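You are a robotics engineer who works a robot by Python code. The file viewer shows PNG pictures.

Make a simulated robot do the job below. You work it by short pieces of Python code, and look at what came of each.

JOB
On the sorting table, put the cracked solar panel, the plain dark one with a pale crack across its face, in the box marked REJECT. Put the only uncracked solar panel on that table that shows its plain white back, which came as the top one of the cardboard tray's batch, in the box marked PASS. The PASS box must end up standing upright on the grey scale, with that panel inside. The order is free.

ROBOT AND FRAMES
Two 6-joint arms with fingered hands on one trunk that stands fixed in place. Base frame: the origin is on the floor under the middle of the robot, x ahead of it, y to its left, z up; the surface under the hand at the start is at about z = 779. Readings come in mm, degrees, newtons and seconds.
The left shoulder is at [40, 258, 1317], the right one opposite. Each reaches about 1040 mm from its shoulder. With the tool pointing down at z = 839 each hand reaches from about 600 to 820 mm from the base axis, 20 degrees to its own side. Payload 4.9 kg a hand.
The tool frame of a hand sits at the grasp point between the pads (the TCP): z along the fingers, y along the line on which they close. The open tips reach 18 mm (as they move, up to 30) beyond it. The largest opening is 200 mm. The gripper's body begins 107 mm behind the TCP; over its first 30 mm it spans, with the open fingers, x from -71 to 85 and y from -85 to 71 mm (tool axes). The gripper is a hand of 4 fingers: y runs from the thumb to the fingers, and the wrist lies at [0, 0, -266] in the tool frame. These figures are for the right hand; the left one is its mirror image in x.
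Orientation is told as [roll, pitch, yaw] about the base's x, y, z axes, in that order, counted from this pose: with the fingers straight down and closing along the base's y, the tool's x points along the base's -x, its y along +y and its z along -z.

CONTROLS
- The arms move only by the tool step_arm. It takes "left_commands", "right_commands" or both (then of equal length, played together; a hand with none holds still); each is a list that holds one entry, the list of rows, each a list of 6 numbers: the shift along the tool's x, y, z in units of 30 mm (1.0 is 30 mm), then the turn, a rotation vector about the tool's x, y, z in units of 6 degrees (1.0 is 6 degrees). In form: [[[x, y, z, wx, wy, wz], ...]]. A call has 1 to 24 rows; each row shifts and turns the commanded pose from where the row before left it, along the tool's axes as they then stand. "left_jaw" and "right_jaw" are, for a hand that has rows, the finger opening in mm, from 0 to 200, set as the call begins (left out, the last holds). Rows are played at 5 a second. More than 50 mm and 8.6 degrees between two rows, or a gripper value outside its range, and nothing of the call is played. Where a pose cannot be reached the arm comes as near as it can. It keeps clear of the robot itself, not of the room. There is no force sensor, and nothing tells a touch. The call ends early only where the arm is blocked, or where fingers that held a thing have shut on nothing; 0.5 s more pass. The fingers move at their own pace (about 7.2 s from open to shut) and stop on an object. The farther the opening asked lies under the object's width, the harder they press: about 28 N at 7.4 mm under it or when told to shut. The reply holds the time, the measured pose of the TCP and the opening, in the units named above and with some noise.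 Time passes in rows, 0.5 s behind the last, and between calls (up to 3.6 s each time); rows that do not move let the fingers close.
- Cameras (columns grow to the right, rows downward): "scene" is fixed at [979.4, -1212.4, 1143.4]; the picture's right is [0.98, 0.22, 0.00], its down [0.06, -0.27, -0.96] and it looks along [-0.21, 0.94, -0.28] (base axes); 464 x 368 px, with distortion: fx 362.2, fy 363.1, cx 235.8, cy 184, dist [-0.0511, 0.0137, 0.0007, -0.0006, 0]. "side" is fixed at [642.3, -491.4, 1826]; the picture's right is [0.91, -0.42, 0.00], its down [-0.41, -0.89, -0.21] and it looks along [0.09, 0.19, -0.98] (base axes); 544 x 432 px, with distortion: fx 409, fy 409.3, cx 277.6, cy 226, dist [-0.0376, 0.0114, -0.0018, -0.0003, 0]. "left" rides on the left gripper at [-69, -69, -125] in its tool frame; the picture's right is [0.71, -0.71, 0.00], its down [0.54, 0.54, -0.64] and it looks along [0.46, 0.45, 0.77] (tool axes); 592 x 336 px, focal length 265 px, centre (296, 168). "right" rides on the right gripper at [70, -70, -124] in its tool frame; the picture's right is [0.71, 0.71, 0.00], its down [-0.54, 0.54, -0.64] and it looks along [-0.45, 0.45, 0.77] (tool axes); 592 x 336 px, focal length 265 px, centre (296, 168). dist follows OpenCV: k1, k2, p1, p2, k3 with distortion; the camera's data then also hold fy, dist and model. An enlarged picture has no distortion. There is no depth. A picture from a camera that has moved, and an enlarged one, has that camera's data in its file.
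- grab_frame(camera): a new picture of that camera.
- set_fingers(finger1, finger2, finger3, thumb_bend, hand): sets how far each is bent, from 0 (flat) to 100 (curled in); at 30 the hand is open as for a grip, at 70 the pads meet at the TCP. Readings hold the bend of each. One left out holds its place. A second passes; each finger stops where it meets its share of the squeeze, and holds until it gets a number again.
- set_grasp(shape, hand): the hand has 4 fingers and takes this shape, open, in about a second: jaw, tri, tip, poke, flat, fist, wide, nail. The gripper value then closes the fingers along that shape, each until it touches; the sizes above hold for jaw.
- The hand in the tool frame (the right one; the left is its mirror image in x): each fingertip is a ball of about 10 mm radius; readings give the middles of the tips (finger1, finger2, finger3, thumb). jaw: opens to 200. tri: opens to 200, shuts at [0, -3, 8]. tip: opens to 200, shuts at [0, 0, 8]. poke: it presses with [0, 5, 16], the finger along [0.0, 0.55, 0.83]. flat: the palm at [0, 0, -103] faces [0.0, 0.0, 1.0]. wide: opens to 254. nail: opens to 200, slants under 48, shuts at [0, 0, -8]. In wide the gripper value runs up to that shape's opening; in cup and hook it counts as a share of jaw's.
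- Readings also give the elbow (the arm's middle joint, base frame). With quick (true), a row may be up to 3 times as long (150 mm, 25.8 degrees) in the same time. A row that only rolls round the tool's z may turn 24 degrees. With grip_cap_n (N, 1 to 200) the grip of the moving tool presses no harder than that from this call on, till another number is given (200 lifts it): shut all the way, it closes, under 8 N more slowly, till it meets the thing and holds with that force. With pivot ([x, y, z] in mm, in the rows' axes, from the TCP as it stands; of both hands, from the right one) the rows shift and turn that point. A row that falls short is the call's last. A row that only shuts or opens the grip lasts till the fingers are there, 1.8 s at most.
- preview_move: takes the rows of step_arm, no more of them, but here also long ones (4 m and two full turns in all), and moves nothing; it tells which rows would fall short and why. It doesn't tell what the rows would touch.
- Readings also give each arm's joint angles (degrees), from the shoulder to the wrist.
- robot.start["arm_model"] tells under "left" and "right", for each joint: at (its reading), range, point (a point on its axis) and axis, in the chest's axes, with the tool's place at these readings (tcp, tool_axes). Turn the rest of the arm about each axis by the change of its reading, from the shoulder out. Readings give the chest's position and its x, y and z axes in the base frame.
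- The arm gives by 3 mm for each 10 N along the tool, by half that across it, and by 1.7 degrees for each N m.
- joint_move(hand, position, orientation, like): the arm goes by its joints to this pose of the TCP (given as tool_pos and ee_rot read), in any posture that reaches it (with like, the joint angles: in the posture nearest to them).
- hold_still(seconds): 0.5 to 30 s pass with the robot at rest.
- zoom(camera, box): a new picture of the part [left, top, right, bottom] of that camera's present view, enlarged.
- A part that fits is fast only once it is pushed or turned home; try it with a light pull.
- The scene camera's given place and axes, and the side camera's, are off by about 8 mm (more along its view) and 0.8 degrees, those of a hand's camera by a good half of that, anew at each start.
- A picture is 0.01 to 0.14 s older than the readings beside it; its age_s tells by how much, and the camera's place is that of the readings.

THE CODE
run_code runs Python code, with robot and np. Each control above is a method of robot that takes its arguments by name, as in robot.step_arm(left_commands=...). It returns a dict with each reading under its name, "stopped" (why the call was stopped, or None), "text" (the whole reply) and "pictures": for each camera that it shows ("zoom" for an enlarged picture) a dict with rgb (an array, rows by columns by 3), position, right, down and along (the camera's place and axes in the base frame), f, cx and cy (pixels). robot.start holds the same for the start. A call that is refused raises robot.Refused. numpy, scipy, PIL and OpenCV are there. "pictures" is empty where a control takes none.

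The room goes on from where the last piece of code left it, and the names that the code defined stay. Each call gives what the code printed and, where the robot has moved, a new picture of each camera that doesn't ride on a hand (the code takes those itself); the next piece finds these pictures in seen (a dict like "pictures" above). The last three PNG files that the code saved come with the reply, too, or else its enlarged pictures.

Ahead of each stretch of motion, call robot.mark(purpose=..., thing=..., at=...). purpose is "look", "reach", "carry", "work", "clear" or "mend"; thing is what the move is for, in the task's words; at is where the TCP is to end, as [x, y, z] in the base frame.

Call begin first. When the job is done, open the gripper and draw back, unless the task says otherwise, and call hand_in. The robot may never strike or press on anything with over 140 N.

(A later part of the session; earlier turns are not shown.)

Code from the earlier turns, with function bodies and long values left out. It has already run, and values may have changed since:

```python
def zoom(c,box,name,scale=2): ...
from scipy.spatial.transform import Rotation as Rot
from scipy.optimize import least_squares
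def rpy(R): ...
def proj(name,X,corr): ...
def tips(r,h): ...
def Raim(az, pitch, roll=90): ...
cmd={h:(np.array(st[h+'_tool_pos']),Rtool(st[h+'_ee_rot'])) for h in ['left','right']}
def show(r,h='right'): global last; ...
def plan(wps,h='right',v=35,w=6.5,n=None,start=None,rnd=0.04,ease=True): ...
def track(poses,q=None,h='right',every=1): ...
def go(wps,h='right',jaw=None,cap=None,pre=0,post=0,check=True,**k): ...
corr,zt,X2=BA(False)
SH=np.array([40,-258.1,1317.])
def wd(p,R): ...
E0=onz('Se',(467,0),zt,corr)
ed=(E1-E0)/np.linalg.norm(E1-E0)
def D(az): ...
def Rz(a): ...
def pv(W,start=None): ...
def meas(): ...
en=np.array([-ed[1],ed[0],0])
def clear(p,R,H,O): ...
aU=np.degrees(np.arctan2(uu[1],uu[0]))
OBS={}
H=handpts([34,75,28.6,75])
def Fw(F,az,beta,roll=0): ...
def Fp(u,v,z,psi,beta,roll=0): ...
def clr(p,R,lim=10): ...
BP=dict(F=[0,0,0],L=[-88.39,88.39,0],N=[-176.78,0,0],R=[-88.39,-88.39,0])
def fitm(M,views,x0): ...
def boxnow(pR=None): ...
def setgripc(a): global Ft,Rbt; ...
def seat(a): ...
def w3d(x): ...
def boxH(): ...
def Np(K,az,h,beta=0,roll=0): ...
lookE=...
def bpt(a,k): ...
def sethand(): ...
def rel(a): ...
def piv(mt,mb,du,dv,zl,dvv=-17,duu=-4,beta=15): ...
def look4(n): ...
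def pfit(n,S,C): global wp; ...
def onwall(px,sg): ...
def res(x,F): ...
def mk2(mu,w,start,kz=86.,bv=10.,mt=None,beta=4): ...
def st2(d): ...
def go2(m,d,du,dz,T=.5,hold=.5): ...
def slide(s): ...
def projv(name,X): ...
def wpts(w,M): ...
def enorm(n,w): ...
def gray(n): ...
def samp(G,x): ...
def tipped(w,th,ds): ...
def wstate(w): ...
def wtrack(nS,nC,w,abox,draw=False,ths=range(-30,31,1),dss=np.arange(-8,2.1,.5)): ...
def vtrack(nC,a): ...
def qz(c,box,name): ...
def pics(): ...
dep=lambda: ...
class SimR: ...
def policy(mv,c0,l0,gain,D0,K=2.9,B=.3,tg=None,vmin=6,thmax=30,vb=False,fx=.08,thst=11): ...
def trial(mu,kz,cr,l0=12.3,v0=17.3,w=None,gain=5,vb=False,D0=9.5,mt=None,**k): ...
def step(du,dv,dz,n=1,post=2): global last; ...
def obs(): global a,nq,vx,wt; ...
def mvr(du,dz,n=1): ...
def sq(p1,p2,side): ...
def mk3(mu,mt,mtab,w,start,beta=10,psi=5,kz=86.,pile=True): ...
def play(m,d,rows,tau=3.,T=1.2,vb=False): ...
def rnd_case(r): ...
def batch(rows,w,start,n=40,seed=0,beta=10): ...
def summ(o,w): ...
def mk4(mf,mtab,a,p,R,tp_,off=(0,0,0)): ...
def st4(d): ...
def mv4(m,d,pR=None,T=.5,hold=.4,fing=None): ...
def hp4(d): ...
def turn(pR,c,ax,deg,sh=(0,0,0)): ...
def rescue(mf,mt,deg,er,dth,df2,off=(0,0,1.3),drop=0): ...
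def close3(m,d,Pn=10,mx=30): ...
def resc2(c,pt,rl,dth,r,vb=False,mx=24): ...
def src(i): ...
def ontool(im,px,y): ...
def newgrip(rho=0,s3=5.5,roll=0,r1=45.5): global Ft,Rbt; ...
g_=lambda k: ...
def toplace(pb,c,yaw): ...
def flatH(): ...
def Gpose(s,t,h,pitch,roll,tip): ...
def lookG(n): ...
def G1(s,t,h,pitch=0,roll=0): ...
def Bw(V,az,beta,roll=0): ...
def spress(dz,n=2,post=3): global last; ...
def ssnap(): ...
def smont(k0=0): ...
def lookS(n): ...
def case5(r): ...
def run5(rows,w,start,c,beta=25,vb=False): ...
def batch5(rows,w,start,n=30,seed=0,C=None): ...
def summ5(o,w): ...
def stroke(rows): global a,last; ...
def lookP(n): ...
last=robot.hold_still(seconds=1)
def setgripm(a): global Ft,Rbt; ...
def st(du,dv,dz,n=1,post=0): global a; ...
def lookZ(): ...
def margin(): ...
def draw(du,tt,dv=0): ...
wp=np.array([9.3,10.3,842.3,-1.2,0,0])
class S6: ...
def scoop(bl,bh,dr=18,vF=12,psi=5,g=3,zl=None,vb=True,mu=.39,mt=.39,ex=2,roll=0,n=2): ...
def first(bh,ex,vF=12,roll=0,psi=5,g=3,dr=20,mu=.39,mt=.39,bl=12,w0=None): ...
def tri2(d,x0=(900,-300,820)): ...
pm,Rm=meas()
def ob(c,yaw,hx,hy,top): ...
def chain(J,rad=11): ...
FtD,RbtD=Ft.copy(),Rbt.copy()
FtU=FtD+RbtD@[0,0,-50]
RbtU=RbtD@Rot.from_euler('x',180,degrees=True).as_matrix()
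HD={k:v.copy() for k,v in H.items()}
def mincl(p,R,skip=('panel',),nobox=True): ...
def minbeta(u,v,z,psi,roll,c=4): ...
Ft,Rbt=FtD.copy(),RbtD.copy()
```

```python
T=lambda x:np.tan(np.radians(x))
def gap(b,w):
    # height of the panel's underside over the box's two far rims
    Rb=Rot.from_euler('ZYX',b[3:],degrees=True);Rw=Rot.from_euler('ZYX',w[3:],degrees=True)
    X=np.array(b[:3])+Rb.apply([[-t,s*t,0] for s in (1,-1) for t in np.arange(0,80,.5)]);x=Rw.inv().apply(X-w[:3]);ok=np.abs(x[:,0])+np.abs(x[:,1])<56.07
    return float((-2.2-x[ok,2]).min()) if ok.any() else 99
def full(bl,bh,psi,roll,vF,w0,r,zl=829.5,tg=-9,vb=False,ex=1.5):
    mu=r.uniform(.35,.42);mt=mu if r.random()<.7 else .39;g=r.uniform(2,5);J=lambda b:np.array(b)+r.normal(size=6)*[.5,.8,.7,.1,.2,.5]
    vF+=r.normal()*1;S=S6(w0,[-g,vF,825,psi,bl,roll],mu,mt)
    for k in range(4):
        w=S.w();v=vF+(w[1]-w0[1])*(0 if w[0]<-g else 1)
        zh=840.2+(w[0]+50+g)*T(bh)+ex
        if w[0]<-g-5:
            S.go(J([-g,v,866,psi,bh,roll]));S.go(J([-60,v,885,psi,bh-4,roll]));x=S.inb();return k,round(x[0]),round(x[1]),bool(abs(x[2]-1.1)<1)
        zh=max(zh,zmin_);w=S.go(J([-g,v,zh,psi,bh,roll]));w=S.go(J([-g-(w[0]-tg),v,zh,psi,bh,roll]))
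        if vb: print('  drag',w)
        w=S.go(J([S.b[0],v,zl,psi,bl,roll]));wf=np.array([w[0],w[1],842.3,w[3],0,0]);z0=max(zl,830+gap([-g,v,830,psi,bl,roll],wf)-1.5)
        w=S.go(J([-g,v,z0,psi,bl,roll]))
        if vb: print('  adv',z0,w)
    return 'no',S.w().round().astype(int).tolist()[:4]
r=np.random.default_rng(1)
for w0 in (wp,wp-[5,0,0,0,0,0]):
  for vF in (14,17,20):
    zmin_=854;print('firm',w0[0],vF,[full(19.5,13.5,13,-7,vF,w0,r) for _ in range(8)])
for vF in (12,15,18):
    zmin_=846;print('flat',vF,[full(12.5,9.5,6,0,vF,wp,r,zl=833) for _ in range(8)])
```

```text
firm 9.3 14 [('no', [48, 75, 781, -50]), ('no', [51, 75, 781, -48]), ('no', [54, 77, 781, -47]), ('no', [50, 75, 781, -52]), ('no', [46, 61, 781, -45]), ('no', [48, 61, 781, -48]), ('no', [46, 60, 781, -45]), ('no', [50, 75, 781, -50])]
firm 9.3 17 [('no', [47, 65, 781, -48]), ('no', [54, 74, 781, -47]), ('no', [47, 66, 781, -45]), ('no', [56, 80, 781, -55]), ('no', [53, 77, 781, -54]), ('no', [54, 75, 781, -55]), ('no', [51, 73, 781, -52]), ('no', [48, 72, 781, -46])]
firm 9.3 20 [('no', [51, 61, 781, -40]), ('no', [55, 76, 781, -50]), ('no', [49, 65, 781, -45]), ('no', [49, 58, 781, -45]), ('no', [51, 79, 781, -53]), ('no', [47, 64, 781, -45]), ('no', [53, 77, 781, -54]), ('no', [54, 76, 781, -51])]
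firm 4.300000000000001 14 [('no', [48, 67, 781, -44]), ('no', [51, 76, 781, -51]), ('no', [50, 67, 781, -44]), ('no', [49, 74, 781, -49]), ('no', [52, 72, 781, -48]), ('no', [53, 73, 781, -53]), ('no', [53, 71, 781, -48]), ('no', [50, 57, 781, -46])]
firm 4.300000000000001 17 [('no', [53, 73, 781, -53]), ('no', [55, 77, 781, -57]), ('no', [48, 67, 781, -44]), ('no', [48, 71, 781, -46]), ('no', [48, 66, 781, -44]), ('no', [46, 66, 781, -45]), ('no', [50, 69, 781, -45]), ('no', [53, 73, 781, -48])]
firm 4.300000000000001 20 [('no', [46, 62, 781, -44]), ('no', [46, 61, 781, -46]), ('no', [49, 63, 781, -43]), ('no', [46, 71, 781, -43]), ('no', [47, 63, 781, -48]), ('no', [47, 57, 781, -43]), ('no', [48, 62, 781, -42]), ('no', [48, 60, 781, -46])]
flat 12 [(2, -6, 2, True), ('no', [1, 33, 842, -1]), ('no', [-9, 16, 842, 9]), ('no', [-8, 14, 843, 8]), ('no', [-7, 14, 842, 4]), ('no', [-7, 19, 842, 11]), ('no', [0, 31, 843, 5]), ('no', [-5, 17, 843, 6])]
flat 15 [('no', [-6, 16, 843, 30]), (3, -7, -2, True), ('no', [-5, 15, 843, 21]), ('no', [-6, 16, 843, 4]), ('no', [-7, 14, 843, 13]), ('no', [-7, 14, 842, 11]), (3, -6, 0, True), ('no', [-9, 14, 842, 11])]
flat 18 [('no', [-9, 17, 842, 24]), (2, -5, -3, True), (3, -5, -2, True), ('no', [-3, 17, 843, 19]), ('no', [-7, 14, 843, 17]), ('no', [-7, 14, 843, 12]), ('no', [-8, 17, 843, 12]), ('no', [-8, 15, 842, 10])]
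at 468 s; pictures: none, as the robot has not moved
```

```python
zmin_=854;print(full(19.5,13.5,13,-7,17,wp,r,vb=True))
for roll in (-7,-3,0,4):
  for vF in (12,17):
    S=S6(wp,[-3,vF,825,13,19.5,roll]);o=[S.w()];o.append(S.go([-3,vF,856.5,13,13.5,roll]));o.append(S.go([-23,vF,856.5,13,13.5,roll]));print(roll,vF,o[1:])
for vF in (12,15,18):
  for tg in (-12,-16,-20):
    zmin_=846;print('flat',vF,tg,[full(12.5,9.5,6,0,vF,wp,r,zl=831,tg=tg) for _ in range(8)])
```

```text
drag [ 19.4  28.5 846.5  20.5  15.4  -3.3]
  adv 831.8697106177056 [ 18.5  28.  842.4  20.7   0.   -0. ]
  drag [ 48.7  60.  780.6 -48.4   0.    0. ]
  adv 927.5 [ 48.7  60.  780.6 -48.4   0.    0. ]
  drag [ 48.7  60.  780.6 -48.4   0.    0. ]
  adv 927.5 [ 48.7  60.  780.6 -48.4   0.    0. ]
  drag [ 48.7  60.  780.6 -48.4   0.    0. ]
  adv 927.5 [ 48.7  60.  780.6 -48.4   0.    0. ]
('no', [49, 60, 781, -48])
-7 12 [array([ 13.2,  15.9, 852.9,   1.7,  17.4, -13. ]), array([ 15.5,  24.1, 847.9,  -6. ,  11.7, -11.3])]
-7 17 [array([ 10.6,  12.4, 855.3,   1.1,  16.8,  -6.4]), array([  3.8,  20.1, 850.5,  11.2,  17.7,  -6.1])]
-3 12 [array([ 13.4,  17.5, 852.1,  10. ,  20.2,  -9.9]), array([ 13.1,  21.3, 848.7,  10.1,  14.9,  -6.2])]
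-3 17 [array([ 10.2,  11.5, 855.4,   0.2,  15.8,  -3.8]), array([ -1.6,  17.5, 852. ,  12.5,  19.1,  -6.1])]
0 12 [array([ 10.9,  10.5, 855.1,  -0.5,  14.8,  -2.4]), array([  3.7,  20.4, 850.2,  11.4,  17.3,  -5.8])]
0 17 [array([ 10.8,  10.7, 855.3,  -0.6,  14.9,  -2. ]), array([ -4.2,  15.3, 853.1,  13. ,  19.8,  -6.3])]
4 12 [array([ 11.3,   9.8, 855.1,  -0.6,  14.2,   0.8]), array([ -0.8,  12.5, 853.2,   8.4,  13.9,   2.8])]
4 17 [array([ 11.3,   9.9, 855. ,  -0.8,  14.1,   0.8]), array([ -4.7,  12.6, 853.7,  10.4,  14.6,   4.2])]
flat 12 -12 [(2, 124, 38, False), (2, -6, 3, True), (2, -9, 7, True), (1, -6, 4, True), (1, -7, 3, True), (2, -8, 7, True), (2, -7, 5, True), (2, 137, 43, False)]
flat 12 -16 [(1, -8, 6, True), (1, -6, 5, True), (2, -9, 7, True), (3, -9, 8, True), (3, 120, 35, False), ('no', [-10, 23, 842, -1]), (1, -8, 4, True), (1, -7, 4, True)]
flat 12 -20 [(1, 129, 37, False), (1, -10, 7, True), (3, 129, 49, False), (2, 127, 36, False), (2, -12, 9, True), (2, -12, 9, True), (3, 123, 35, False), (2, -12, 9, True)]
flat 15 -12 [(1, -5, 3, True), (1, -6, -1, True), (1, -8, 1, True), (1, -6, -2, True), (1, -6, 1, True), (1, -7, -2, True), (1, -8, -3, True), (1, -5, -1, True)]
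flat 15 -16 [(1, -11, 1, True), (1, -11, -1, True), (1, -9, 2, True), (1, -5, 1, True), (1, -12, 3, True), (1, -9, 2, True), (1, -7, 2, True), (1, -10, 1, True)]
flat 15 -20 [(1, -9, 4, True), (1, -8, 3, True), (1, -13, 1, True), (1, -11, -1, True), (1, -11, 2, True), (1, -12, 1, True), (1, -11, 3, True), (1, -5, 4, True)]
flat 18 -12 [(1, -6, -5, True), (1, -8, -3, True), (1, -6, -3, True), (1, -8, -3, True), (1, -7, -3, True), (1, -5, -1, True), (2, -5, -3, True), (1, -10, -4, True)]
flat 18 -16 [(1, -9, -6, True), (1, -7, -4, True), (1, -9, -5, True), (1, -9, -3, True), (1, -9, -4, True), (1, -12, -2, True), (1, -9, -5, True), (1, -8, -4, True)]
flat 18 -20 [(1, -12, -7, True), (1, -11, -1, True), (1, -14, -4, True), (2, -10, -2, True), (1, -9, -4, True), (1, -11, 0, True), (1, -8, -2, True), (1, -8, -4, True)]
at 468 s; pictures: none, as the robot has not moved
```

```python
def setflat(sT,rho,r3=17,hT=None):
    global Ft,Rbt
    hT=50+np.sqrt(max(0,8.5**2-max(0,sT-4.2)**2/2)) if hT is None else hT
    Rbt=np.array([[0,0,1],[0,1,0],[-1,0,0.]]).T@Rot.from_euler('y',-rho,degrees=True).as_matrix()
    Nb=np.array([-r3,2,8.])-Rbt@[sT,0,hT];Nb[0]=35.5;Ft=Nb+Rbt@[176.8,0,50];sethand();H['box']=boxH();return Nb,Nb+Rbt@[sT,0,hT]
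for sT in (8,11,15):
    for rho in (10,14,18):
        x=setflat(sT,rho);print(sT,rho,x,[[minbeta(u,16,z,psi,2,6) for u,z in ((-3,833),(-25,832),(-3,849))] for psi in (7,)])
Ft,Rbt=FtD.copy(),RbtD.copy();H.update(HD);H['box']=boxH()
```

```text
8 10 (array([35.5,  2. , 10.2]), array([-23.1,   2. ,   8. ])) [[(15.0, 762), (17.5, 741), (11.0, 760)]]
8 14 (array([35.5,  2. , 14.3]), array([-22.8,   2. ,   8. ])) [[(14.0, 762), (17.0, 741), (10.0, 758)]]
8 18 (array([35.5,  2. , 18.3]), array([-22.2,   2. ,   8. ])) [[(13.5, 762), (16.5, 743), (9.0, 758)]]
11 10 (array([35.5,  2. ,  7.1]), array([-22.6,   2. ,   8. ])) [[(15.0, 765), (18.0, 744), (11.0, 763)]]
11 14 (array([35.5,  2. , 11.1]), array([-22.5,   2. ,   8. ])) [[(14.5, 764), (17.0, 744), (10.0, 762)]]
11 18 (array([35.5,  2. , 15.2]), array([-22.1,   2. ,   8. ])) [[(13.5, 765), (16.5, 746), (9.5, 760)]]
15 10 (array([35.5,  2. ,  2.6]), array([-20.,   2.,   8.])) [[(15.5, 769), (18.0, 749), (11.5, 767)]]
15 14 (array([35.5,  2. ,  6.4]), array([-20.3,   2. ,   8. ])) [[(14.5, 769), (17.5, 749), (10.5, 766)]]
15 18 (array([35.5,  2. , 10.3]), array([-20.2,   2. ,   8. ])) [[(13.5, 770), (16.5, 750), (9.5, 765)]]
at 468 s; pictures: none, as the robot has not moved
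```

```python
for sT,rho in ((9,14),(12,16)):
    setflat(sT,rho)
    for psi in (7,10,12,14,16):
        o=[]
        for u,z in ((-3,833),(-25,832),(-3,847),(-25,847)):
            m_=minbeta(u,16,z,psi,2,6);o.append((m_,list(clr(*Fp(u,16,z,psi,m_[0],2),9)) if m_ else None))
        print(sT,rho,psi,[(x[0],[k for k in x[1] if 'box' not in k] if x[1] else None) for x in o])
Ft,Rbt=FtD.copy(),RbtD.copy();H.update(HD);H['box']=boxH()
```

```text
9 14 7 [((14.5, 762), ['s1/f1']), ((17.0, 742), ['s1/f1']), ((10.5, 760), ['s1/f1']), ((12.5, 738), ['s1/f1'])]
9 14 10 [((14.0, 763), ['s1/f1']), ((17.0, 743), ['s1/f1']), ((10.5, 760), ['s1/f1']), ((12.5, 739), ['s1/f1'])]
9 14 12 [((13.0, 765), ['s1/f1']), ((16.5, 744), ['s1/f1']), ((9.5, 763), ['s1/f1']), ((12.5, 740), ['s1/f1'])]
9 14 14 [((11.0, 770), ['s1/f1', 's2/f1', 's3/cam']), ((15.5, 746), ['s1/f1']), ((8.5, 767), ['s3/cam']), ((11.0, 744), ['s1/f1'])]
9 14 16 [((11.0, 772), ['s2/f1', 's3/cam']), ((13.0, 751), ['s1/f1', 's2/f1']), ((8.5, 770), ['s3/cam']), ((9.0, 749), ['s1/f1', 's2/f1'])]
12 16 7 [((14.0, 766), ['s1/f1']), ((16.5, 746), ['s1/f1']), ((10.5, 762), ['s1/f1']), ((12.5, 741), ['s1/f1'])]
12 16 10 [((13.5, 767), ['s1/f1']), ((16.5, 746), ['s1/f1']), ((10.0, 763), ['s1/f1']), ((12.5, 741), ['s1/f1'])]
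12 16 12 [((13.0, 768), ['s1/f1']), ((16.5, 748), ['s1/f1']), ((9.0, 766), ['s1/f1']), ((12.5, 743), ['s1/f1'])]
12 16 14 [((10.0, 773), ['s1/f1', 's2/f1', 's3/cam']), ((15.0, 750), ['s1/f1']), ((7.5, 770), ['s3/cam']), ((11.0, 746), ['s1/f1'])]
12 16 16 [((13.5, 773), []), ((12.5, 754), ['s1/f1', 's2/f1']), ((7.5, 773), ['s3/cam']), ((8.5, 752), ['s1/f1', 's2/f1'])]
at 468 s; pictures: none, as the robot has not moved
```

```python
def full2(bl,bh,psi,roll,dvF,w0,r,zl=830,L=24,dv=-4,ex=1.,vb=False):
    mu=r.uniform(.35,.42);mt=mu if r.random()<.7 else .39;g=r.uniform(2,5);e0=r.normal(size=6)*[0,1,.3,1,.3,1];J=lambda b:np.array(b)+e0+r.normal(size=6)*[.5,.8,.7,.1,.2,.3]
    v=w0[1]+dvF;S=S6(w0,[-g,v,825,psi,bl,roll],mu,mt);zh=840.2+(w0[0]+50+g)*T(bh)+ex
    w=S.go(J([-g,v,zh,psi,bh,roll]))
    if vb: print('  lift',w,S.inb())
    w=S.go(J([-g-L,v+dv,zh,psi,bh,roll]))
    if vb: print('  drag',w,S.inb())
    w=S.go(J([-g-L,v+dv,zl,psi,bl,roll]));wf=np.array([w[0],w[1],842.3,w[3],0,0]);v=w[1]+(-g-w[0])*T(psi);z0=min(840,max(zl,830+gap([-g,v,830,psi,bl,roll],wf)-1.5))
    if vb: print('  low',w,S.inb())
    w=S.go(J([-g,v,z0,psi,bl,roll]))
    if vb: print('  adv',z0,w,S.inb())
    S.go(J([-g,v,866,psi,bh,0]));S.go(J([-60,v,885,psi,bh-4,0]));x=S.inb();return round((-x[0]-abs(x[1]))/2**.5) if abs(x[2]-1.1)<1 else -1
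r=np.random.default_rng(2);print(full2(13,9.5,15,2,5,wp,r,vb=True))
for roll in (0,3,6):
  for dvF in (3,6,9):
    print('flat',roll,dvF,[(L,sorted(full2(13,9.5,15,roll,dvF,wp,r,L=L) for _ in range(8))) for L in (22,28)])
for roll in (3,6):
  for dvF in (4,7,10):
    print('firm',roll,dvF,[(u0,sorted(full2(20,14,15,roll,dvF,wp+[u0-9.3,0,0,0,0,0],r,L=u0+16,zl=829.5,ex=1.5) for _ in range(8))) for u0 in (9.3,6)])
```

```text
lift [ 10.3  11.2 851.5  -2.   10.2  -0.2] [ 12.8 -10.2   1. ]
  drag [-12.2  11.1 850.8  13.4  10.7   3.3] [15.  -6.4  0.7]
  low [-11.8  11.  841.4  13.3  -4.7  -1.1] [12.8 -5.8 13.3]
  adv 830.3134054653806 [-11.   11.7 842.    9.6  -2.1  -0.4] [-8.4  0.2  9.6]
4
flat 0 3 [(22, [-1, -1, 1, 3, 3, 3, 4, 4]), (28, [-1, 1, 1, 4, 5, 6, 6, 8])]
flat 0 6 [(22, [2, 3, 3, 4, 4, 4, 4, 6]), (28, [3, 4, 4, 4, 5, 6, 6, 7])]
flat 0 9 [(22, [1, 2, 3, 3, 3, 4, 4, 5]), (28, [3, 4, 4, 4, 4, 7, 7, 7])]
flat 3 3 [(22, [-1, -1, -1, -1, -1, 1, 4, 4]), (28, [-1, -1, 3, 3, 5, 5, 6, 6])]
flat 3 6 [(22, [-1, -1, -1, -1, 4, 4, 4, 6]), (28, [-1, -1, 5, 5, 6, 7, 7, 8])]
flat 3 9 [(22, [-1, -1, -1, -1, 3, 3, 4, 5]), (28, [-1, -1, 5, 5, 5, 5, 6, 9])]
flat 6 3 [(22, [-1, -1, -1, -1, -1, -1, -1, -1]), (28, [-1, -1, -1, -1, -1, -1, -1, 8])]
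flat 6 6 [(22, [-1, -1, -1, -1, -1, -1, -1, 6]), (28, [-1, -1, -1, -1, -1, -1, -1, -1])]
flat 6 9 [(22, [-1, -1, -1, -1, -1, -1, -1, -1]), (28, [-1, -1, -1, -1, -1, -1, -1, -1])]
firm 3 4 [(9.3, [-1, -1, -1, -1, -1, -1, -1, -1]), (6, [-1, -1, -1, -1, -1, -1, -1, -1])]
firm 3 7 [(9.3, [-1, -1, -1, -1, -1, -1, -1, -1]), (6, [-1, -1, -1, -1, -1, -1, -1, -1])]
firm 3 10 [(9.3, [-1, -1, -1, -1, -1, -1, -1, -1]), (6, [-1, -1, -1, -1, -1, -1, -1, -1])]
firm 6 4 [(9.3, [-1, -1, -1, -1, -1, -1, -1, -1]), (6, [-1, -1, -1, -1, -1, -1, -1, -1])]
firm 6 7 [(9.3, [-1, -1, -1, -1, -1, -1, -1, -1]), (6, [-1, -1, -1, -1, -1, -1, -1, -1])]
firm 6 10 [(9.3, [-1, -1, -1, -1, -1, -1, -1, -1]), (6, [-1, -1, -1, -1, -1, -1, -1, -1])]
at 468 s; pictures: none, as the robot has not moved
```

```python
def useD():
    global Ft,Rbt
    Ft,Rbt=FtD.copy(),RbtD.copy();H.update(HD);H['box']=boxH()
def useU():
    global Ft,Rbt
    Ft,Rbt=FtU.copy(),RbtU.copy();H.update(HD);H['box']=np.vstack([boxH(),HD['box']])
useD();OBS['loose']=ob((757,-335),-8,55,42,784);OBS['rej']=(OBS['rej'][0]+[-6,1,0],Rz(-20),OBS['rej'][2]+[2,2,0])
az=-29;Kn=E0+ed*208-en*38;Kn[2]=778.4
Wa=[Fw([1020,-365,935],-10,22),Fw([860,-450,945],-17,20),(np.array([540,-440,945.]),Raim(-23,14,0))]
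useU()
e_=Np(Kn,az,60,0);print(rpy(e_[1]),e_[0],Rot.from_matrix(Raim(az,3.6,180).T@e_[1]).as_rotvec(degrees=True))
for sg in (1,-1):
    Wb=[(np.array([470,-430,925.]),Raim(-25,10,sg*30)),(np.array([410,-420,908.]),Raim(-27,6,sg*90)),(np.array([360,-408,900.]),Raim(-29,4,sg*150)),e_,Np(Kn,az,12,0)]
    rows,poses=plan(Wa+Wb,v=24,w=5.5,rnd=.02);print(sg,len(rows));track(poses,every=8);print([(i,c) for i,(p,R) in enumerate(poses) for c in [clr(p,R,14)] if c]);print(pv(Wa+Wb))
```

```text
[ 18.8  86.2 168.2] [ 305.2 -373.2  875.3] [-1.6  0.  -1.1]
1 55
0 [ 940.4 -317.1  939.4] [ -2. -71.  -4.] [ 37.3   2.9   0.   55.4  -2.4 -25.6 -72.3] 0.0
8 [ 768.1 -372.8  967.2] [ -2.1 -72.6  -9.7] [  9.1  10.3   0.   98.3   0.2 -43.1 -57.8] 0.0
16 [ 587.7 -428.6  952.6] [ -1.1 -75.2 -19.4] [-19.7  24.4   0.  121.5 -18.6 -47.5 -21.9] 0.0
24 [ 469.2 -429.8  924.8] [-71.8 -56.1  49.5] [-39.4  22.5   0.  127.5 -49.9 -45.2 -26.9] 0.0
32 [ 423.7 -422.3  911.9] [-82.7 -13.5  61.4] [-45.7  16.1   0.  127.  -68.9 -42.3 -58.7] 0.0
40 [ 384.8 -414.   904. ] [-83.9  30.1  64.8] [-50.7  10.8   0.  126.6 -83.9 -41.3 -91.8] 0.0
48 [ 335.4 -392.4  888.9] [-76.   73.6  73.7] [ -56.4    0.9    0.   124.9 -105.9  -39.8 -120.2] 0.0
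54 [ 305.2 -373.2  827.3] [ 18.8  86.2 168.2] [ -55.1   -4.7    0.   114.  -121.9  -44.6 -120.5] 0.0
[(54, {'tab/f3': 13.9, 'tab/box': 12.0})]
every row is in reach
-1 55
0 [ 940.4 -317.1  939.4] [ -2. -71.  -4.] [ 37.3   2.9   0.   55.4  -2.4 -25.6 -72.3] 0.0
8 [ 768.4 -372.7  967.2] [ -2.1 -72.6  -9.7] [  9.2  10.2   0.   98.2   0.2 -43.1 -57.9] 0.0
16 [ 588.3 -428.5  952.7] [ -0.7 -75.2 -19.8] [-19.6  24.4   0.  121.4 -18.5 -47.4 -22. ] 0.0
24 [ 470.7 -430.   925.2] [ 71.5 -57.1 -99.1] [-39.4  23.1   0.  127.4 -49.8 -45.1  37.4] 0.0
32 [ 425.2 -422.5  912.3] [  83.   -15.  -114.3] [-45.8  17.4   0.  126.8 -69.2 -42.2  93.7] 0.0
40 [ 386.4 -414.3  904.2] [  84.6   28.2 -120.2] [-50.7  11.6   0.  126.2 -84.6 -41.4 148. ] 0.0
44 [ 368.2 -409.9  901.3] [  83.5   49.8 -123.5] [-52.7   8.5   0.  126.7 -89.3 -41.  172. ] 4.0
45 [ 363.  -408.2  900.1] [  82.9   55.3 -124.7] [-53.1   6.8   0.  128.3 -86.2 -39.9 172. ] 14.9
46 [ 356.3 -405.   897.9] [  81.9   60.7 -126.1] [-53.5   4.3   0.  129.8 -83.9 -38.4 172. ] 26.1
47 [ 347.5 -399.9  894.3] [  80.5   66.  -128. ] [-54.3   1.    0.  131.3 -82.4 -36.2 172. ] 37.9
48 [ 337.6 -393.8  889.9] [  78.2   71.4 -130.8] [-55.2  -2.7   0.  132.7 -81.2 -33.6 172. ] 49.7
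49 [ 327.4 -387.3  885.1] [  74.    76.6 -135.5] [-56.4  -6.6   0.  134.1 -80.  -30.7 172. ] 61.1
50 [ 317.7 -381.2  879.1] [  65.2   81.4 -144.8] [-57.6 -10.5   0.  135.2 -78.9 -27.7 172. ] 71.6
51 [ 310.3 -376.5  869. ] [  47.5   84.7 -162.8] [-58.3 -13.2   0.  135.4 -77.6 -25.5 172. ] 81.0
52 [ 306.5 -374.   852.3] [ 27.9  86.  177.5] [-57.9 -13.8   0.  134.3 -76.2 -25.2 172. ] 89.5
53 [ 305.5 -373.4  836.4] [ 20.8  86.2 170.2] [-57.1 -13.2   0.  132.7 -75.  -25.8 172. ] 95.5
54 [ 305.2 -373.2  827.3] [ 18.8  86.2 168.2] [-56.6 -12.7   0.  131.7 -74.4 -26.3 172. ] 98.7
[(54, {'tab/f3': 13.9, 'tab/box': 12.0})]
right hand would fall short: row 6, 7, 8 (row 6: joint 6 at its end (1 is at the shoulder); short by 10.0 mm and 11.0 degrees; another posture of the arm reaches the last pose)
at 468 s; pictures: scene, side
```

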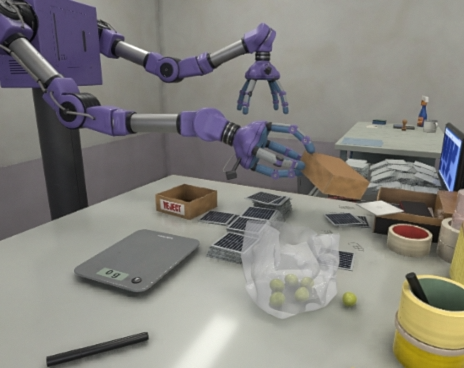

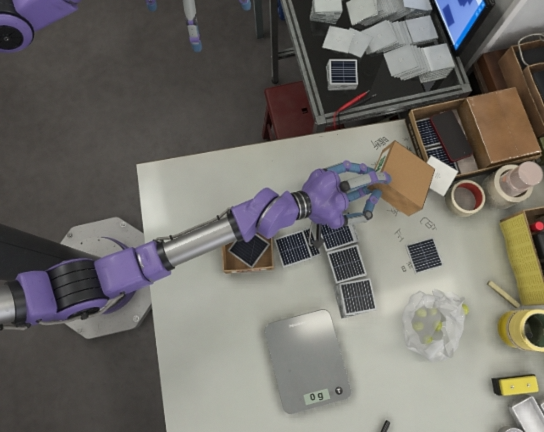

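```python
def gos(W,chunk=24,tol=4.,**k):
    global last
    rows,poses=plan(W,**k);T0_=np.array(last['right_fingertips']);n=int(np.ceil(len(rows)/chunk));m_=int(np.ceil(len(rows)/n))
    for i in range(0,len(rows),m_):
        r=robot.step_arm(right_commands=[rows[i:i+m_]]);cmd['right']=poses[min(i+m_,len(poses))-1];show(r)
        if r['stopped']: raise RuntimeError('stopped')
        if np.abs(np.array(r['right_fingertips'])-T0_).max()>tol: raise RuntimeError('grip changed')
Wb=[(np.array([470,-430,925.]),Raim(-25,10,30)),(np.array([410,-420,908.]),Raim(-27,6,90)),(np.array([360,-408,900.]),Raim(-29,4,150)),e_,Np(Kn,az,18,0)]
robot.mark(purpose='carry',thing='PASS box, turn it upright and set it at the table edge',at=[float(x) for x in Np(Kn,az,0,0)[0]])
gos(Wa+Wb,v=24,w=5.5,rnd=.02);lookE(260)
```

```text
t 472.7 stop None pos [550.9, -436.9, 945.9] rot [-7.6, -76.1, -14.4] gap 11.4 bend [67.0, 59.0, 56.0, 65.0]
  q [-26.3, 27.4, 0.0, 124.3, -26.1, -48.2, -13.0] tips [[16.1, 4.6, 9.3], [1.2, 33.5, 13.6], [-43.3, -2.1, 10.6], [0.0, -15.4, 3.6]]
  cmd [ 547.2 -436.6  945.6] [ -8.  -75.9 -14.4]
   ["right joints allow a turn about the tool's z of: [180.0, -150.0]"]
t 476.9 stop None pos [401.9, -417.8, 905.6] rot [-84.0, 13.1, 63.7] gap 11.4 bend [67.0, 59.0, 56.0, 65.0]
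  q [-48.6, 13.2, 0.0, 126.4, -78.4, -41.6, -78.3] tips [[16.1, 4.6, 9.3], [1.2, 33.5, 13.6], [-43.3, -2.1, 10.6], [0.0, -15.4, 3.6]]
  cmd [ 399.3 -417.4  906.3] [-84.1  12.7  63.7]
   ["right joints allow a turn about the tool's z of: [250.0, -90.0]"]
t 480.7 stop None pos [306.4, -374.0, 832.1] rot [16.6, 86.1, 166.2] gap 11.4 bend [67.0, 59.0, 56.0, 65.0]
  q [-55.5, -4.3, 0.0, 115.1, -121.0, -44.0, -121.4] tips [[16.1, 4.6, 9.3], [1.2, 33.5, 13.6], [-43.3, -2.1, 10.6], [0.0, -15.4, 3.6]]
  cmd [ 305.2 -373.2  833.3] [ 18.8  86.2 168.2]
   ["right joints allow a turn about the tool's z of: [290.0, -50.0]"]
Rz260 (336, 592, 3) 523.0 258.5 233.1
Sp260 (435, 544, 3) 1663.6 714.0 -199.7
Cp260 (374, 464, 3) 1356.6 861.5 97.7
at 481 s; pictures: scene, side, Rz260.png, Sp260.png, Cp260.png
```

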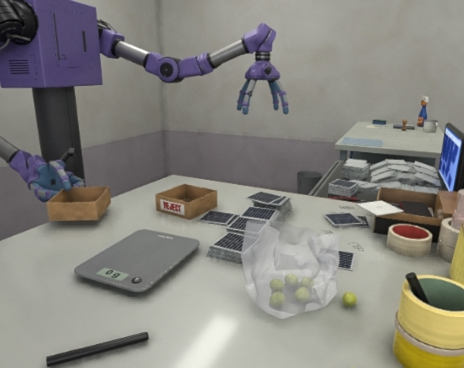

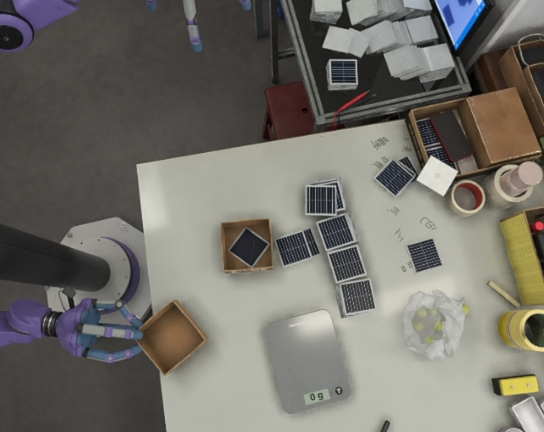

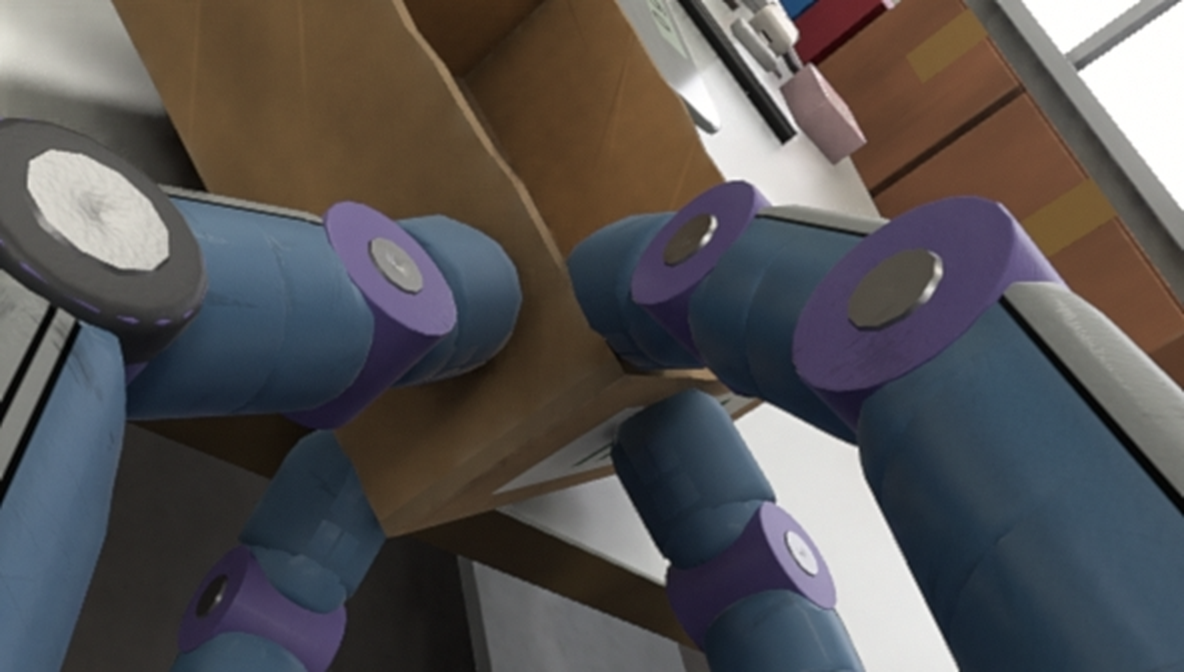

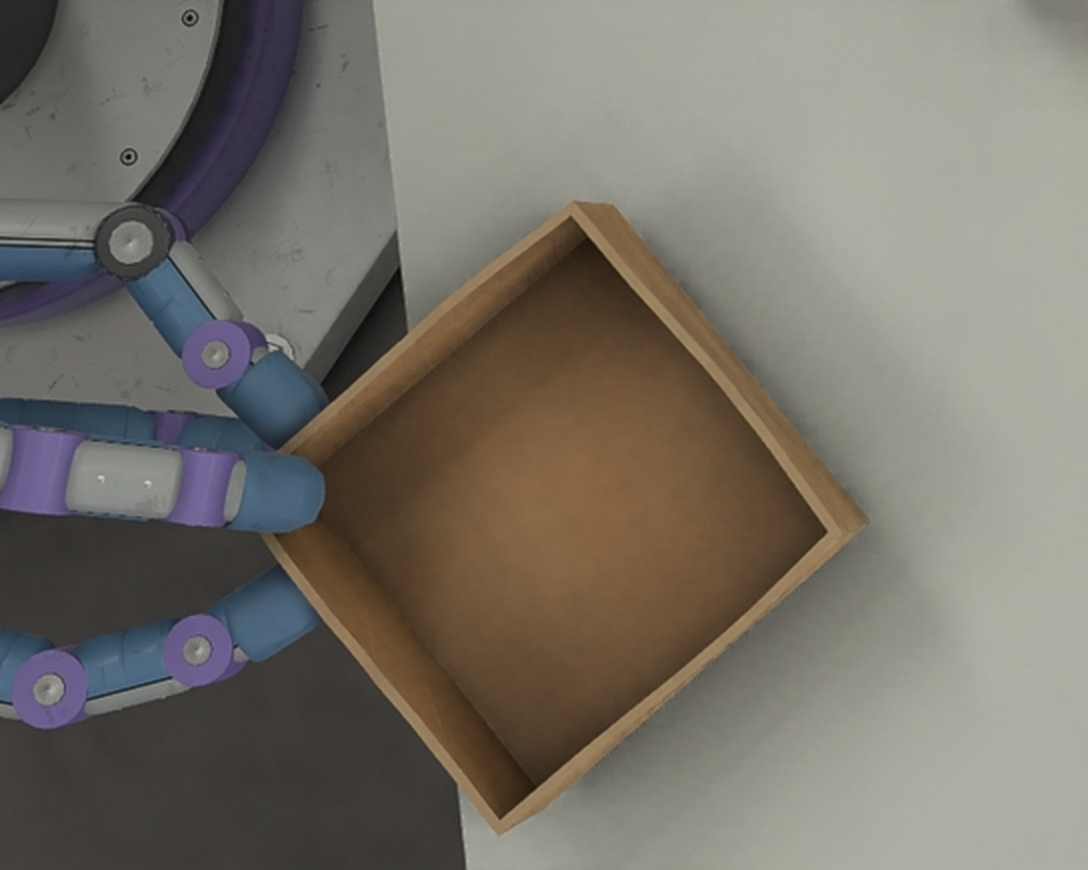

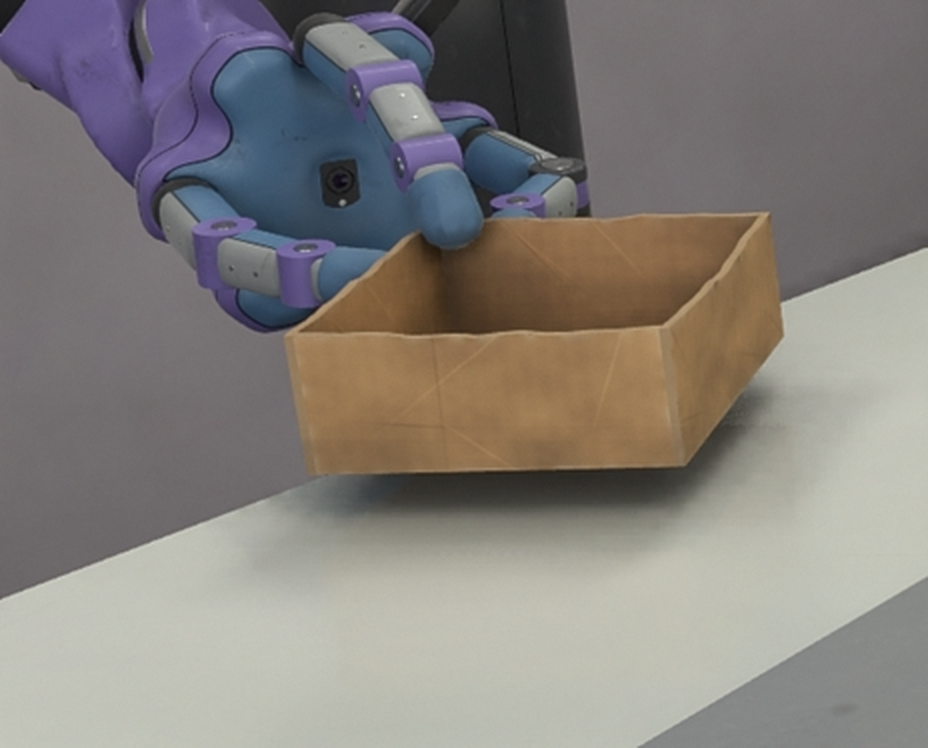

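```python
a,e=fitm(BP,{'Sp260':dict(F=(843,534),L=(572,201),R=(499,835),Fb=(871,522),Lb=(612,206)),'Cp260':dict(F=(663,327),L=(769,212),R=(285,336),Fb=(684,465),Rb=(310,474),Lb=(785,334))},boxnow());print(a,e,boxnow())
print({k:bpt(a,k) for k in ('Nb','Fb','Lb','Rb')},a[3]+aU,'overhang',(E0-bpt(a,'Nb'))@en,'f3',(E0-tips(last,'right')[2])@en)
setgripc(a);tg=Np(Kn,az,0.6,0);print(tg[0]-cmd['right'][0],clr(*tg,15))
if e<4 and (E0-tips(last,'right')[2])@en>18:
    go([tg],v=6,w=1)
    robot.mark(purpose='clear',thing='PASS box',at=[float(x) for x in tg[0]-45*D(az)])
    show(robot.set_fingers(finger1=60,finger2=57,thumb_bend=59,finger3=53,hand='right'));show(robot.hold_still(seconds=.6))
    lookE(261)
```

```text
[-646.7 -251.   844.2  -17.3    0.5    1.1] 3.4 [-647.8 -249.6  844.7  -17.3    0.2    0.1]
{'Nb': array([ 300.7, -377. ,  795.6]), 'Fb': array([ 455.5, -462.3,  794.2]), 'Lb': array([ 420.8, -342.3,  796.6]), 'Rb': array([ 335.4, -497.1,  793.2])} -28.855981605190188 overhang 35.57557269196824 f3 23.014488959169736
Ft [ 21.7   1.7 174.2]
[ -2.    2.2 -16.7] {'tab/box': 0.6}
t 481.9 stop None pos [304.9, -371.8, 816.2] rot [39.8, 86.1, -170.5] gap 11.4 bend [67.0, 59.0, 56.0, 65.0]
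  q [-54.0, -4.4, 0.0, 111.5, -122.9, -46.3, -119.4] tips [[16.1, 4.6, 9.3], [1.2, 33.5, 13.6], [-43.3, -2.1, 10.6], [0.0, -15.4, 3.6]]
  cmd [ 303.2 -371.   816.6] [  36.8   86.2 -173.9]
   ["right joints allow a turn about the tool's z of: [290.0, -50.0]"]
t 483.1 stop None pos [304.6, -371.7, 816.2] rot [39.5, 86.0, -170.7] gap 36.0 bend [59.0, 56.0, 53.0, 59.0]
  q [-54.0, -4.4, 0.0, 111.5, -123.0, -46.3, -119.4] tips [[34.6, 0.0, 9.6], [-0.1, 44.5, 8.7], [-52.0, -1.3, 8.2], [-0.4, -36.2, 7.5]]
  cmd [ 303.2 -371.   816.6] [  36.8   86.2 -173.9]
t 483.7 stop None pos [304.7, -371.8, 816.2] rot [39.7, 86.0, -170.5] gap 35.1 bend [60.0, 56.0, 53.0, 59.0]
  q [-54.0, -4.4, 0.0, 111.5, -123.0, -46.3, -119.4] tips [[34.1, -0.4, 8.5], [-0.1, 44.5, 8.7], [-52.0, -1.3, 8.2], [-0.4, -36.2, 7.5]]
  cmd [ 303.2 -371.   816.6] [  36.8   86.2 -173.9]
Rz261 (336, 592, 3) 523.0 258.5 233.1
Sp261 (435, 544, 3) 1663.6 714.0 -199.7
Cp261 (374, 464, 3) 1356.6 861.5 97.7
at 484 s; pictures: scene, side, Rz261.png, Sp261.png, Cp261.png
```

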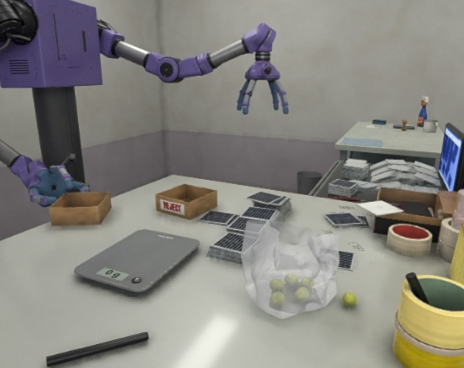

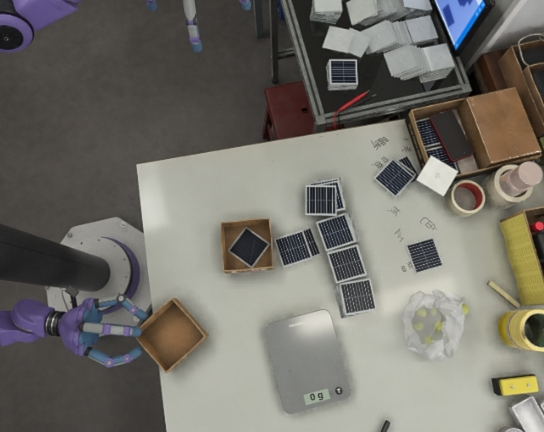

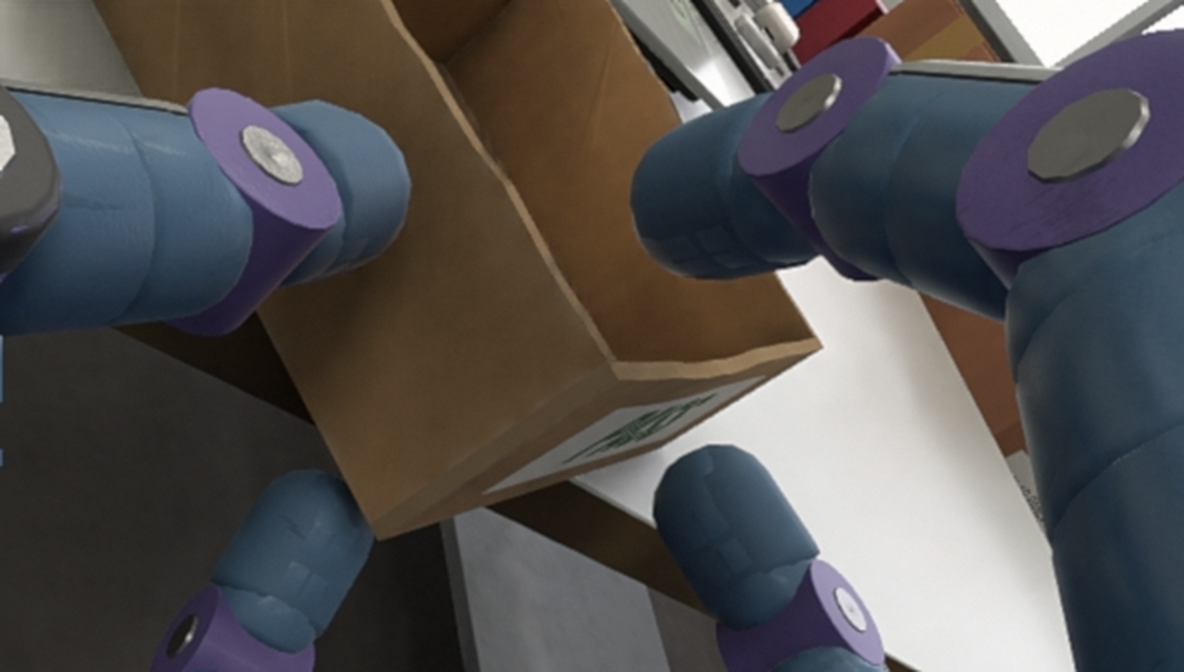

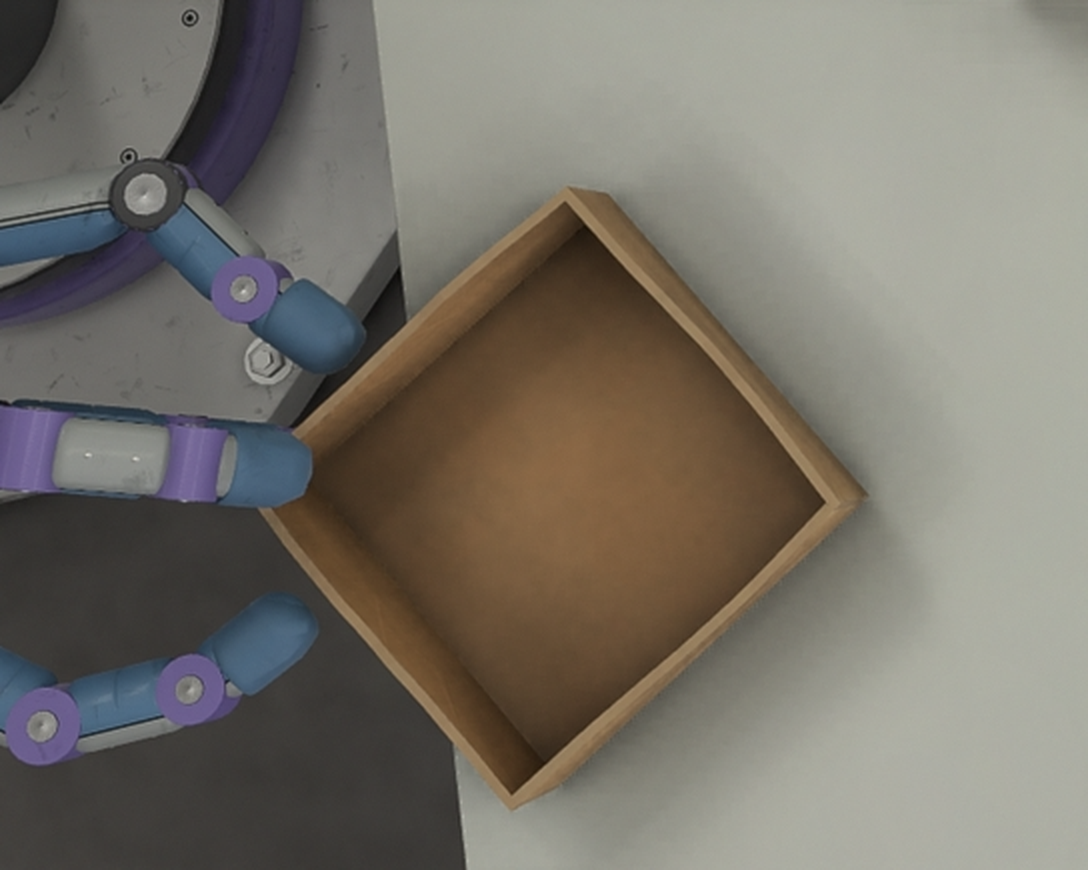

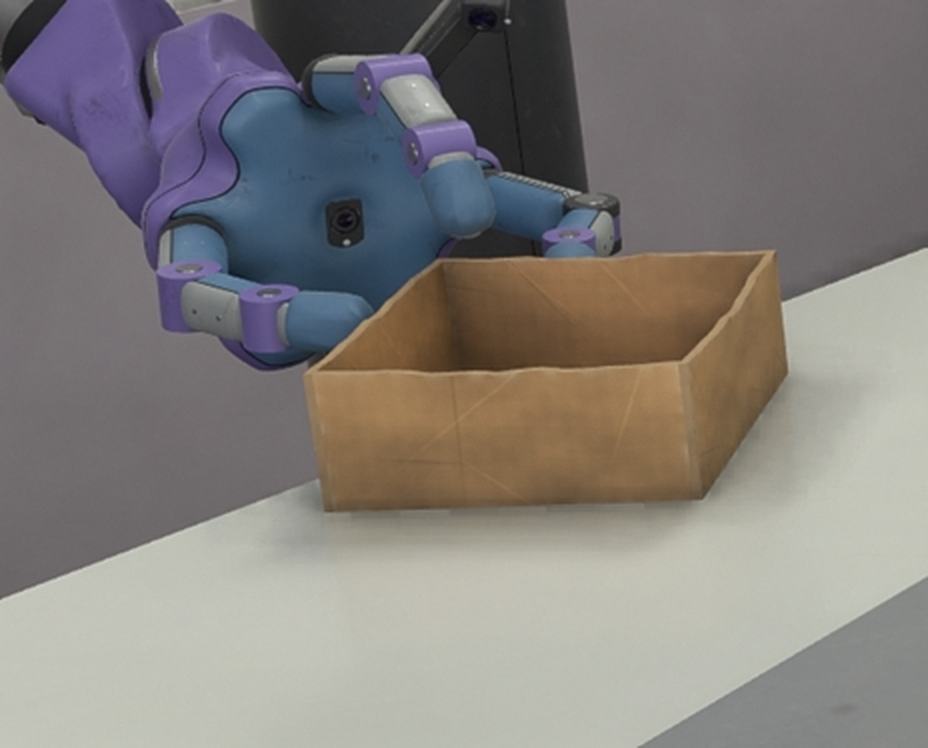

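```python
a,e=fitm(BP,{'Sp261':dict(F=(842,504),L=(567,186),R=(512,812),Fb=(870,495),Lb=(607,194)),'Cp261':dict(F=(683,361),L=(776,250),R=(305,373),N=(440,258),Fb=(702,498),Rb=(326,511),Lb=(789,371))},a);print(a,e)
Kc=bpt(a,'Nb');az=a[3]+aU;print(Kc,az,(E0-Kc)@en);Kc[2]=778.4
Lk=np.array([28.2,0,3.5])   # point of the straight finger's top that is to lie under the box's corner
def Lp(s,h,pitch,roll=0,t=0): return Gpose(s,t,h,pitch,roll,Lk)
p,R=cmd['right'];W1=[(p-44*D(az)+[0,0,-4],R)]
W2=[(Kc-40*D(az)+[0,0,31],Raim(az,5,120)),(Kc-39*D(az)+[0,0,28],Raim(az,6,60)),(Kc-36*D(az)+[0,0,25],Raim(az,7,5)),Lp(-22,-5,8),Lp(-3,-5,9)]
rows,poses=plan(W1+W2,v=14,w=8,rnd=.02);print(len(rows));track(poses,every=4);print(pv(W1+W2))
p_,R_=Lp(0,0,9);print([(p_+R_@x-Kc)@Rz(az) for x in ([36.7,5.7,20.2],[-24,0,8],[-37.5,0,8],[0,30,8])])
```

```text
[-648.2 -242.8  828.8  -15.4   -0.1    0.1] 3.3
[ 298.2 -374.5  778.7] -27.029862570704054 38.6165276816845
30
0 [ 298.3 -368.5  816.1] [  36.8   86.2 -173.9] [ -54.7   -5.7    0.   111.5 -124.5  -46.7 -118. ] 0.0
4 [ 264.  -351.7  812.2] [-55.5  83.8  93.9] [ -58.8   -9.1    0.   111.1 -131.6  -48.8 -103.7] 0.0
8 [ 263.1 -354.3  810.6] [-82.   53.3  67.8] [ -59.7   -7.     0.   112.1 -130.9  -46.9  -72.9] 0.0
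12 [ 262.7 -356.4  809. ] [-84.5  22.1  65. ] [ -60.1   -5.1    0.   112.2 -130.6  -46.3  -41. ] 0.0
16 [ 263.1 -356.6  807.4] [-84.3  -9.1  61.9] [ -60.1   -5.1    0.   112.3 -130.2  -45.6  -10.4] 0.0
20 [ 264.  -357.   805.8] [-81.9 -40.3  57.6] [ -60.1   -4.9    0.   112.5 -129.7  -45.    20.2] 0.0
24 [ 265.5 -357.8  804.1] [-69.1 -70.7  43. ] [ -60.    -4.7    0.   112.7 -128.9  -44.2   50.5] 0.0
28 [ 291.5 -371.1  801.8] [ -0.2 -81.3 -26.8] [ -57.4   -1.5    0.   114.  -120.2  -40.1   59.7] 0.0
29 [ 296.4 -373.6  801.8] [ -0. -81. -27.] [ -56.9   -0.9    0.   114.2 -118.4  -39.6   58. ] 0.0
every row is in reach
[array([ 15.2,   5.7, -11. ]), array([12.6,  0. , 50.9]), array([14.7,  0. , 64.2]), array([ 8.9, 30. , 27.1])]
at 484 s; pictures: scene, side
```

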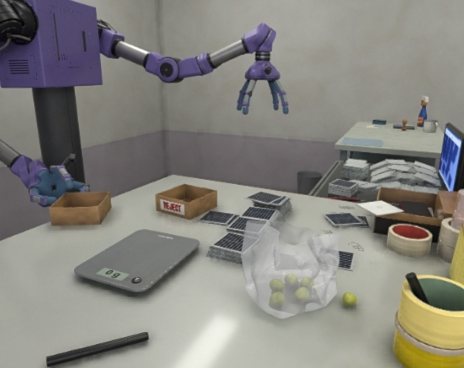

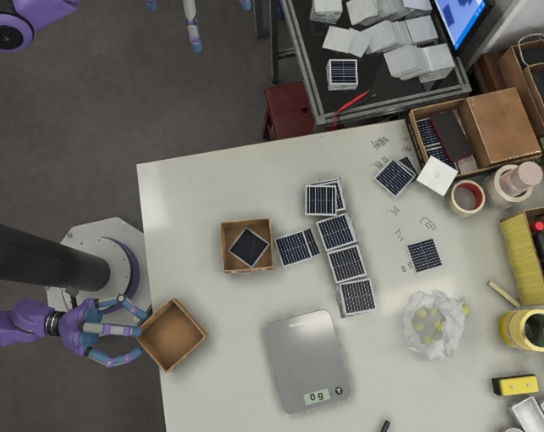

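```python
go(W1,v=16)
robot.mark(purpose='reach',thing='PASS box, by its corner with a straight finger under it',at=[float(x) for x in Lp(3.5,6,9)[0]])
show(robot.set_grasp(shape='flat',hand='right'))
if abs(last['right_fingertips'][0][2]-20)>2: show(robot.hold_still(seconds=.5))
show(robot.set_fingers(finger2=58,thumb_bend=58,finger3=58.5,hand='right'))
go(W2[:4],v=14,w=8.2,rnd=.02);seat(a);lookE(262)
```

```text
t 485.0 stop None pos [265.0, -351.7, 812.4] rot [39.5, 86.1, -170.8] gap 35.1 bend [60.0, 56.0, 53.0, 59.0]
  q [-58.4, -8.9, 0.0, 110.8, -131.7, -49.3, -111.1] tips [[34.1, -0.4, 8.5], [-0.1, 44.5, 8.7], [-52.0, -1.3, 8.2], [-0.4, -36.2, 7.5]]
  cmd [ 264.  -351.   812.6] [  36.8   86.2 -173.9]
   ["right joints allow a turn about the tool's z of: [280.0, -60.0]"]
t 485.9 stop None pos [264.9, -351.7, 812.3] rot [39.7, 86.0, -170.5] gap 195.4 bend [57.0, 56.0, 57.0, 78.0]
  q [-58.4, -8.9, 0.0, 110.7, -131.7, -49.3, -111.0] tips [[32.1, 4.9, 18.6], [-0.9, 33.8, 19.5], [-32.1, 2.1, 19.2], [0.0, 25.1, -7.9]]
  cmd [ 264.  -351.   812.6] [  36.8   86.2 -173.9]
t 487.2 stop None pos [264.9, -351.7, 812.3] rot [39.7, 86.0, -170.5] gap 24.7 bend [57.0, 49.0, 50.0, 70.0]
  q [-58.4, -8.9, 0.0, 110.7, -131.7, -49.3, -111.0] tips [[32.1, 4.9, 18.6], [0.2, 57.4, 17.5], [-55.6, -1.0, 17.7], [-0.6, -18.2, 12.0]]
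  cmd [ 264.  -351.   812.6] [  36.8   86.2 -173.9]
t 492.5 stop None pos [275.9, -364.1, 800.4] rot [-15.8, -82.3, -10.7] gap 43.2 bend [57.0, 57.0, 58.0, 57.0]
  q [-58.8, -2.9, 0.0, 112.8, -125.8, -42.7, 63.6] tips [[32.1, 4.9, 18.6], [-0.5, 41.7, 7.5], [-39.8, 0.0, 8.6], [0.6, -42.6, 7.5]]
  cmd [ 274.4 -362.4  802.4] [-14.1 -82.1 -12.9]
   ["right joints allow a turn about the tool's z of: [110.0, -230.0]"]
t 493.1 stop None pos [280.8, -366.2, 800.0] rot [-0.6, -82.2, -26.3] gap 43.2 bend [57.0, 57.0, 58.0, 57.0]
  q [-58.2, -2.6, 0.0, 112.9, -124.2, -42.0, 64.0] tips [[32.1, 4.9, 18.6], [-0.5, 41.7, 7.5], [-39.8, 0.0, 8.6], [0.6, -42.6, 7.5]]
  cmd [ 279.  -364.7  801.8] [  0. -82. -27.]
   ["right joints allow a turn about the tool's z of: [110.0, -230.0]"]
[array([ -5.2,   4.4, -63. ]), array([-11.8,  41.3, -29.3]), array([-5.3, -0.3,  9.6]), array([-11.8, -43. , -30.1])] side gaps [np.float64(27.538692149875793), np.float64(28.768165581321753)]
Rz262 (336, 592, 3) 523.0 258.5 233.1
Sp262 (435, 544, 3) 1663.6 714.0 -199.7
Cp262 (374, 464, 3) 1356.6 861.5 97.7
at 493 s; pictures: scene, side, Rz262.png, Sp262.png, Cp262.png
```

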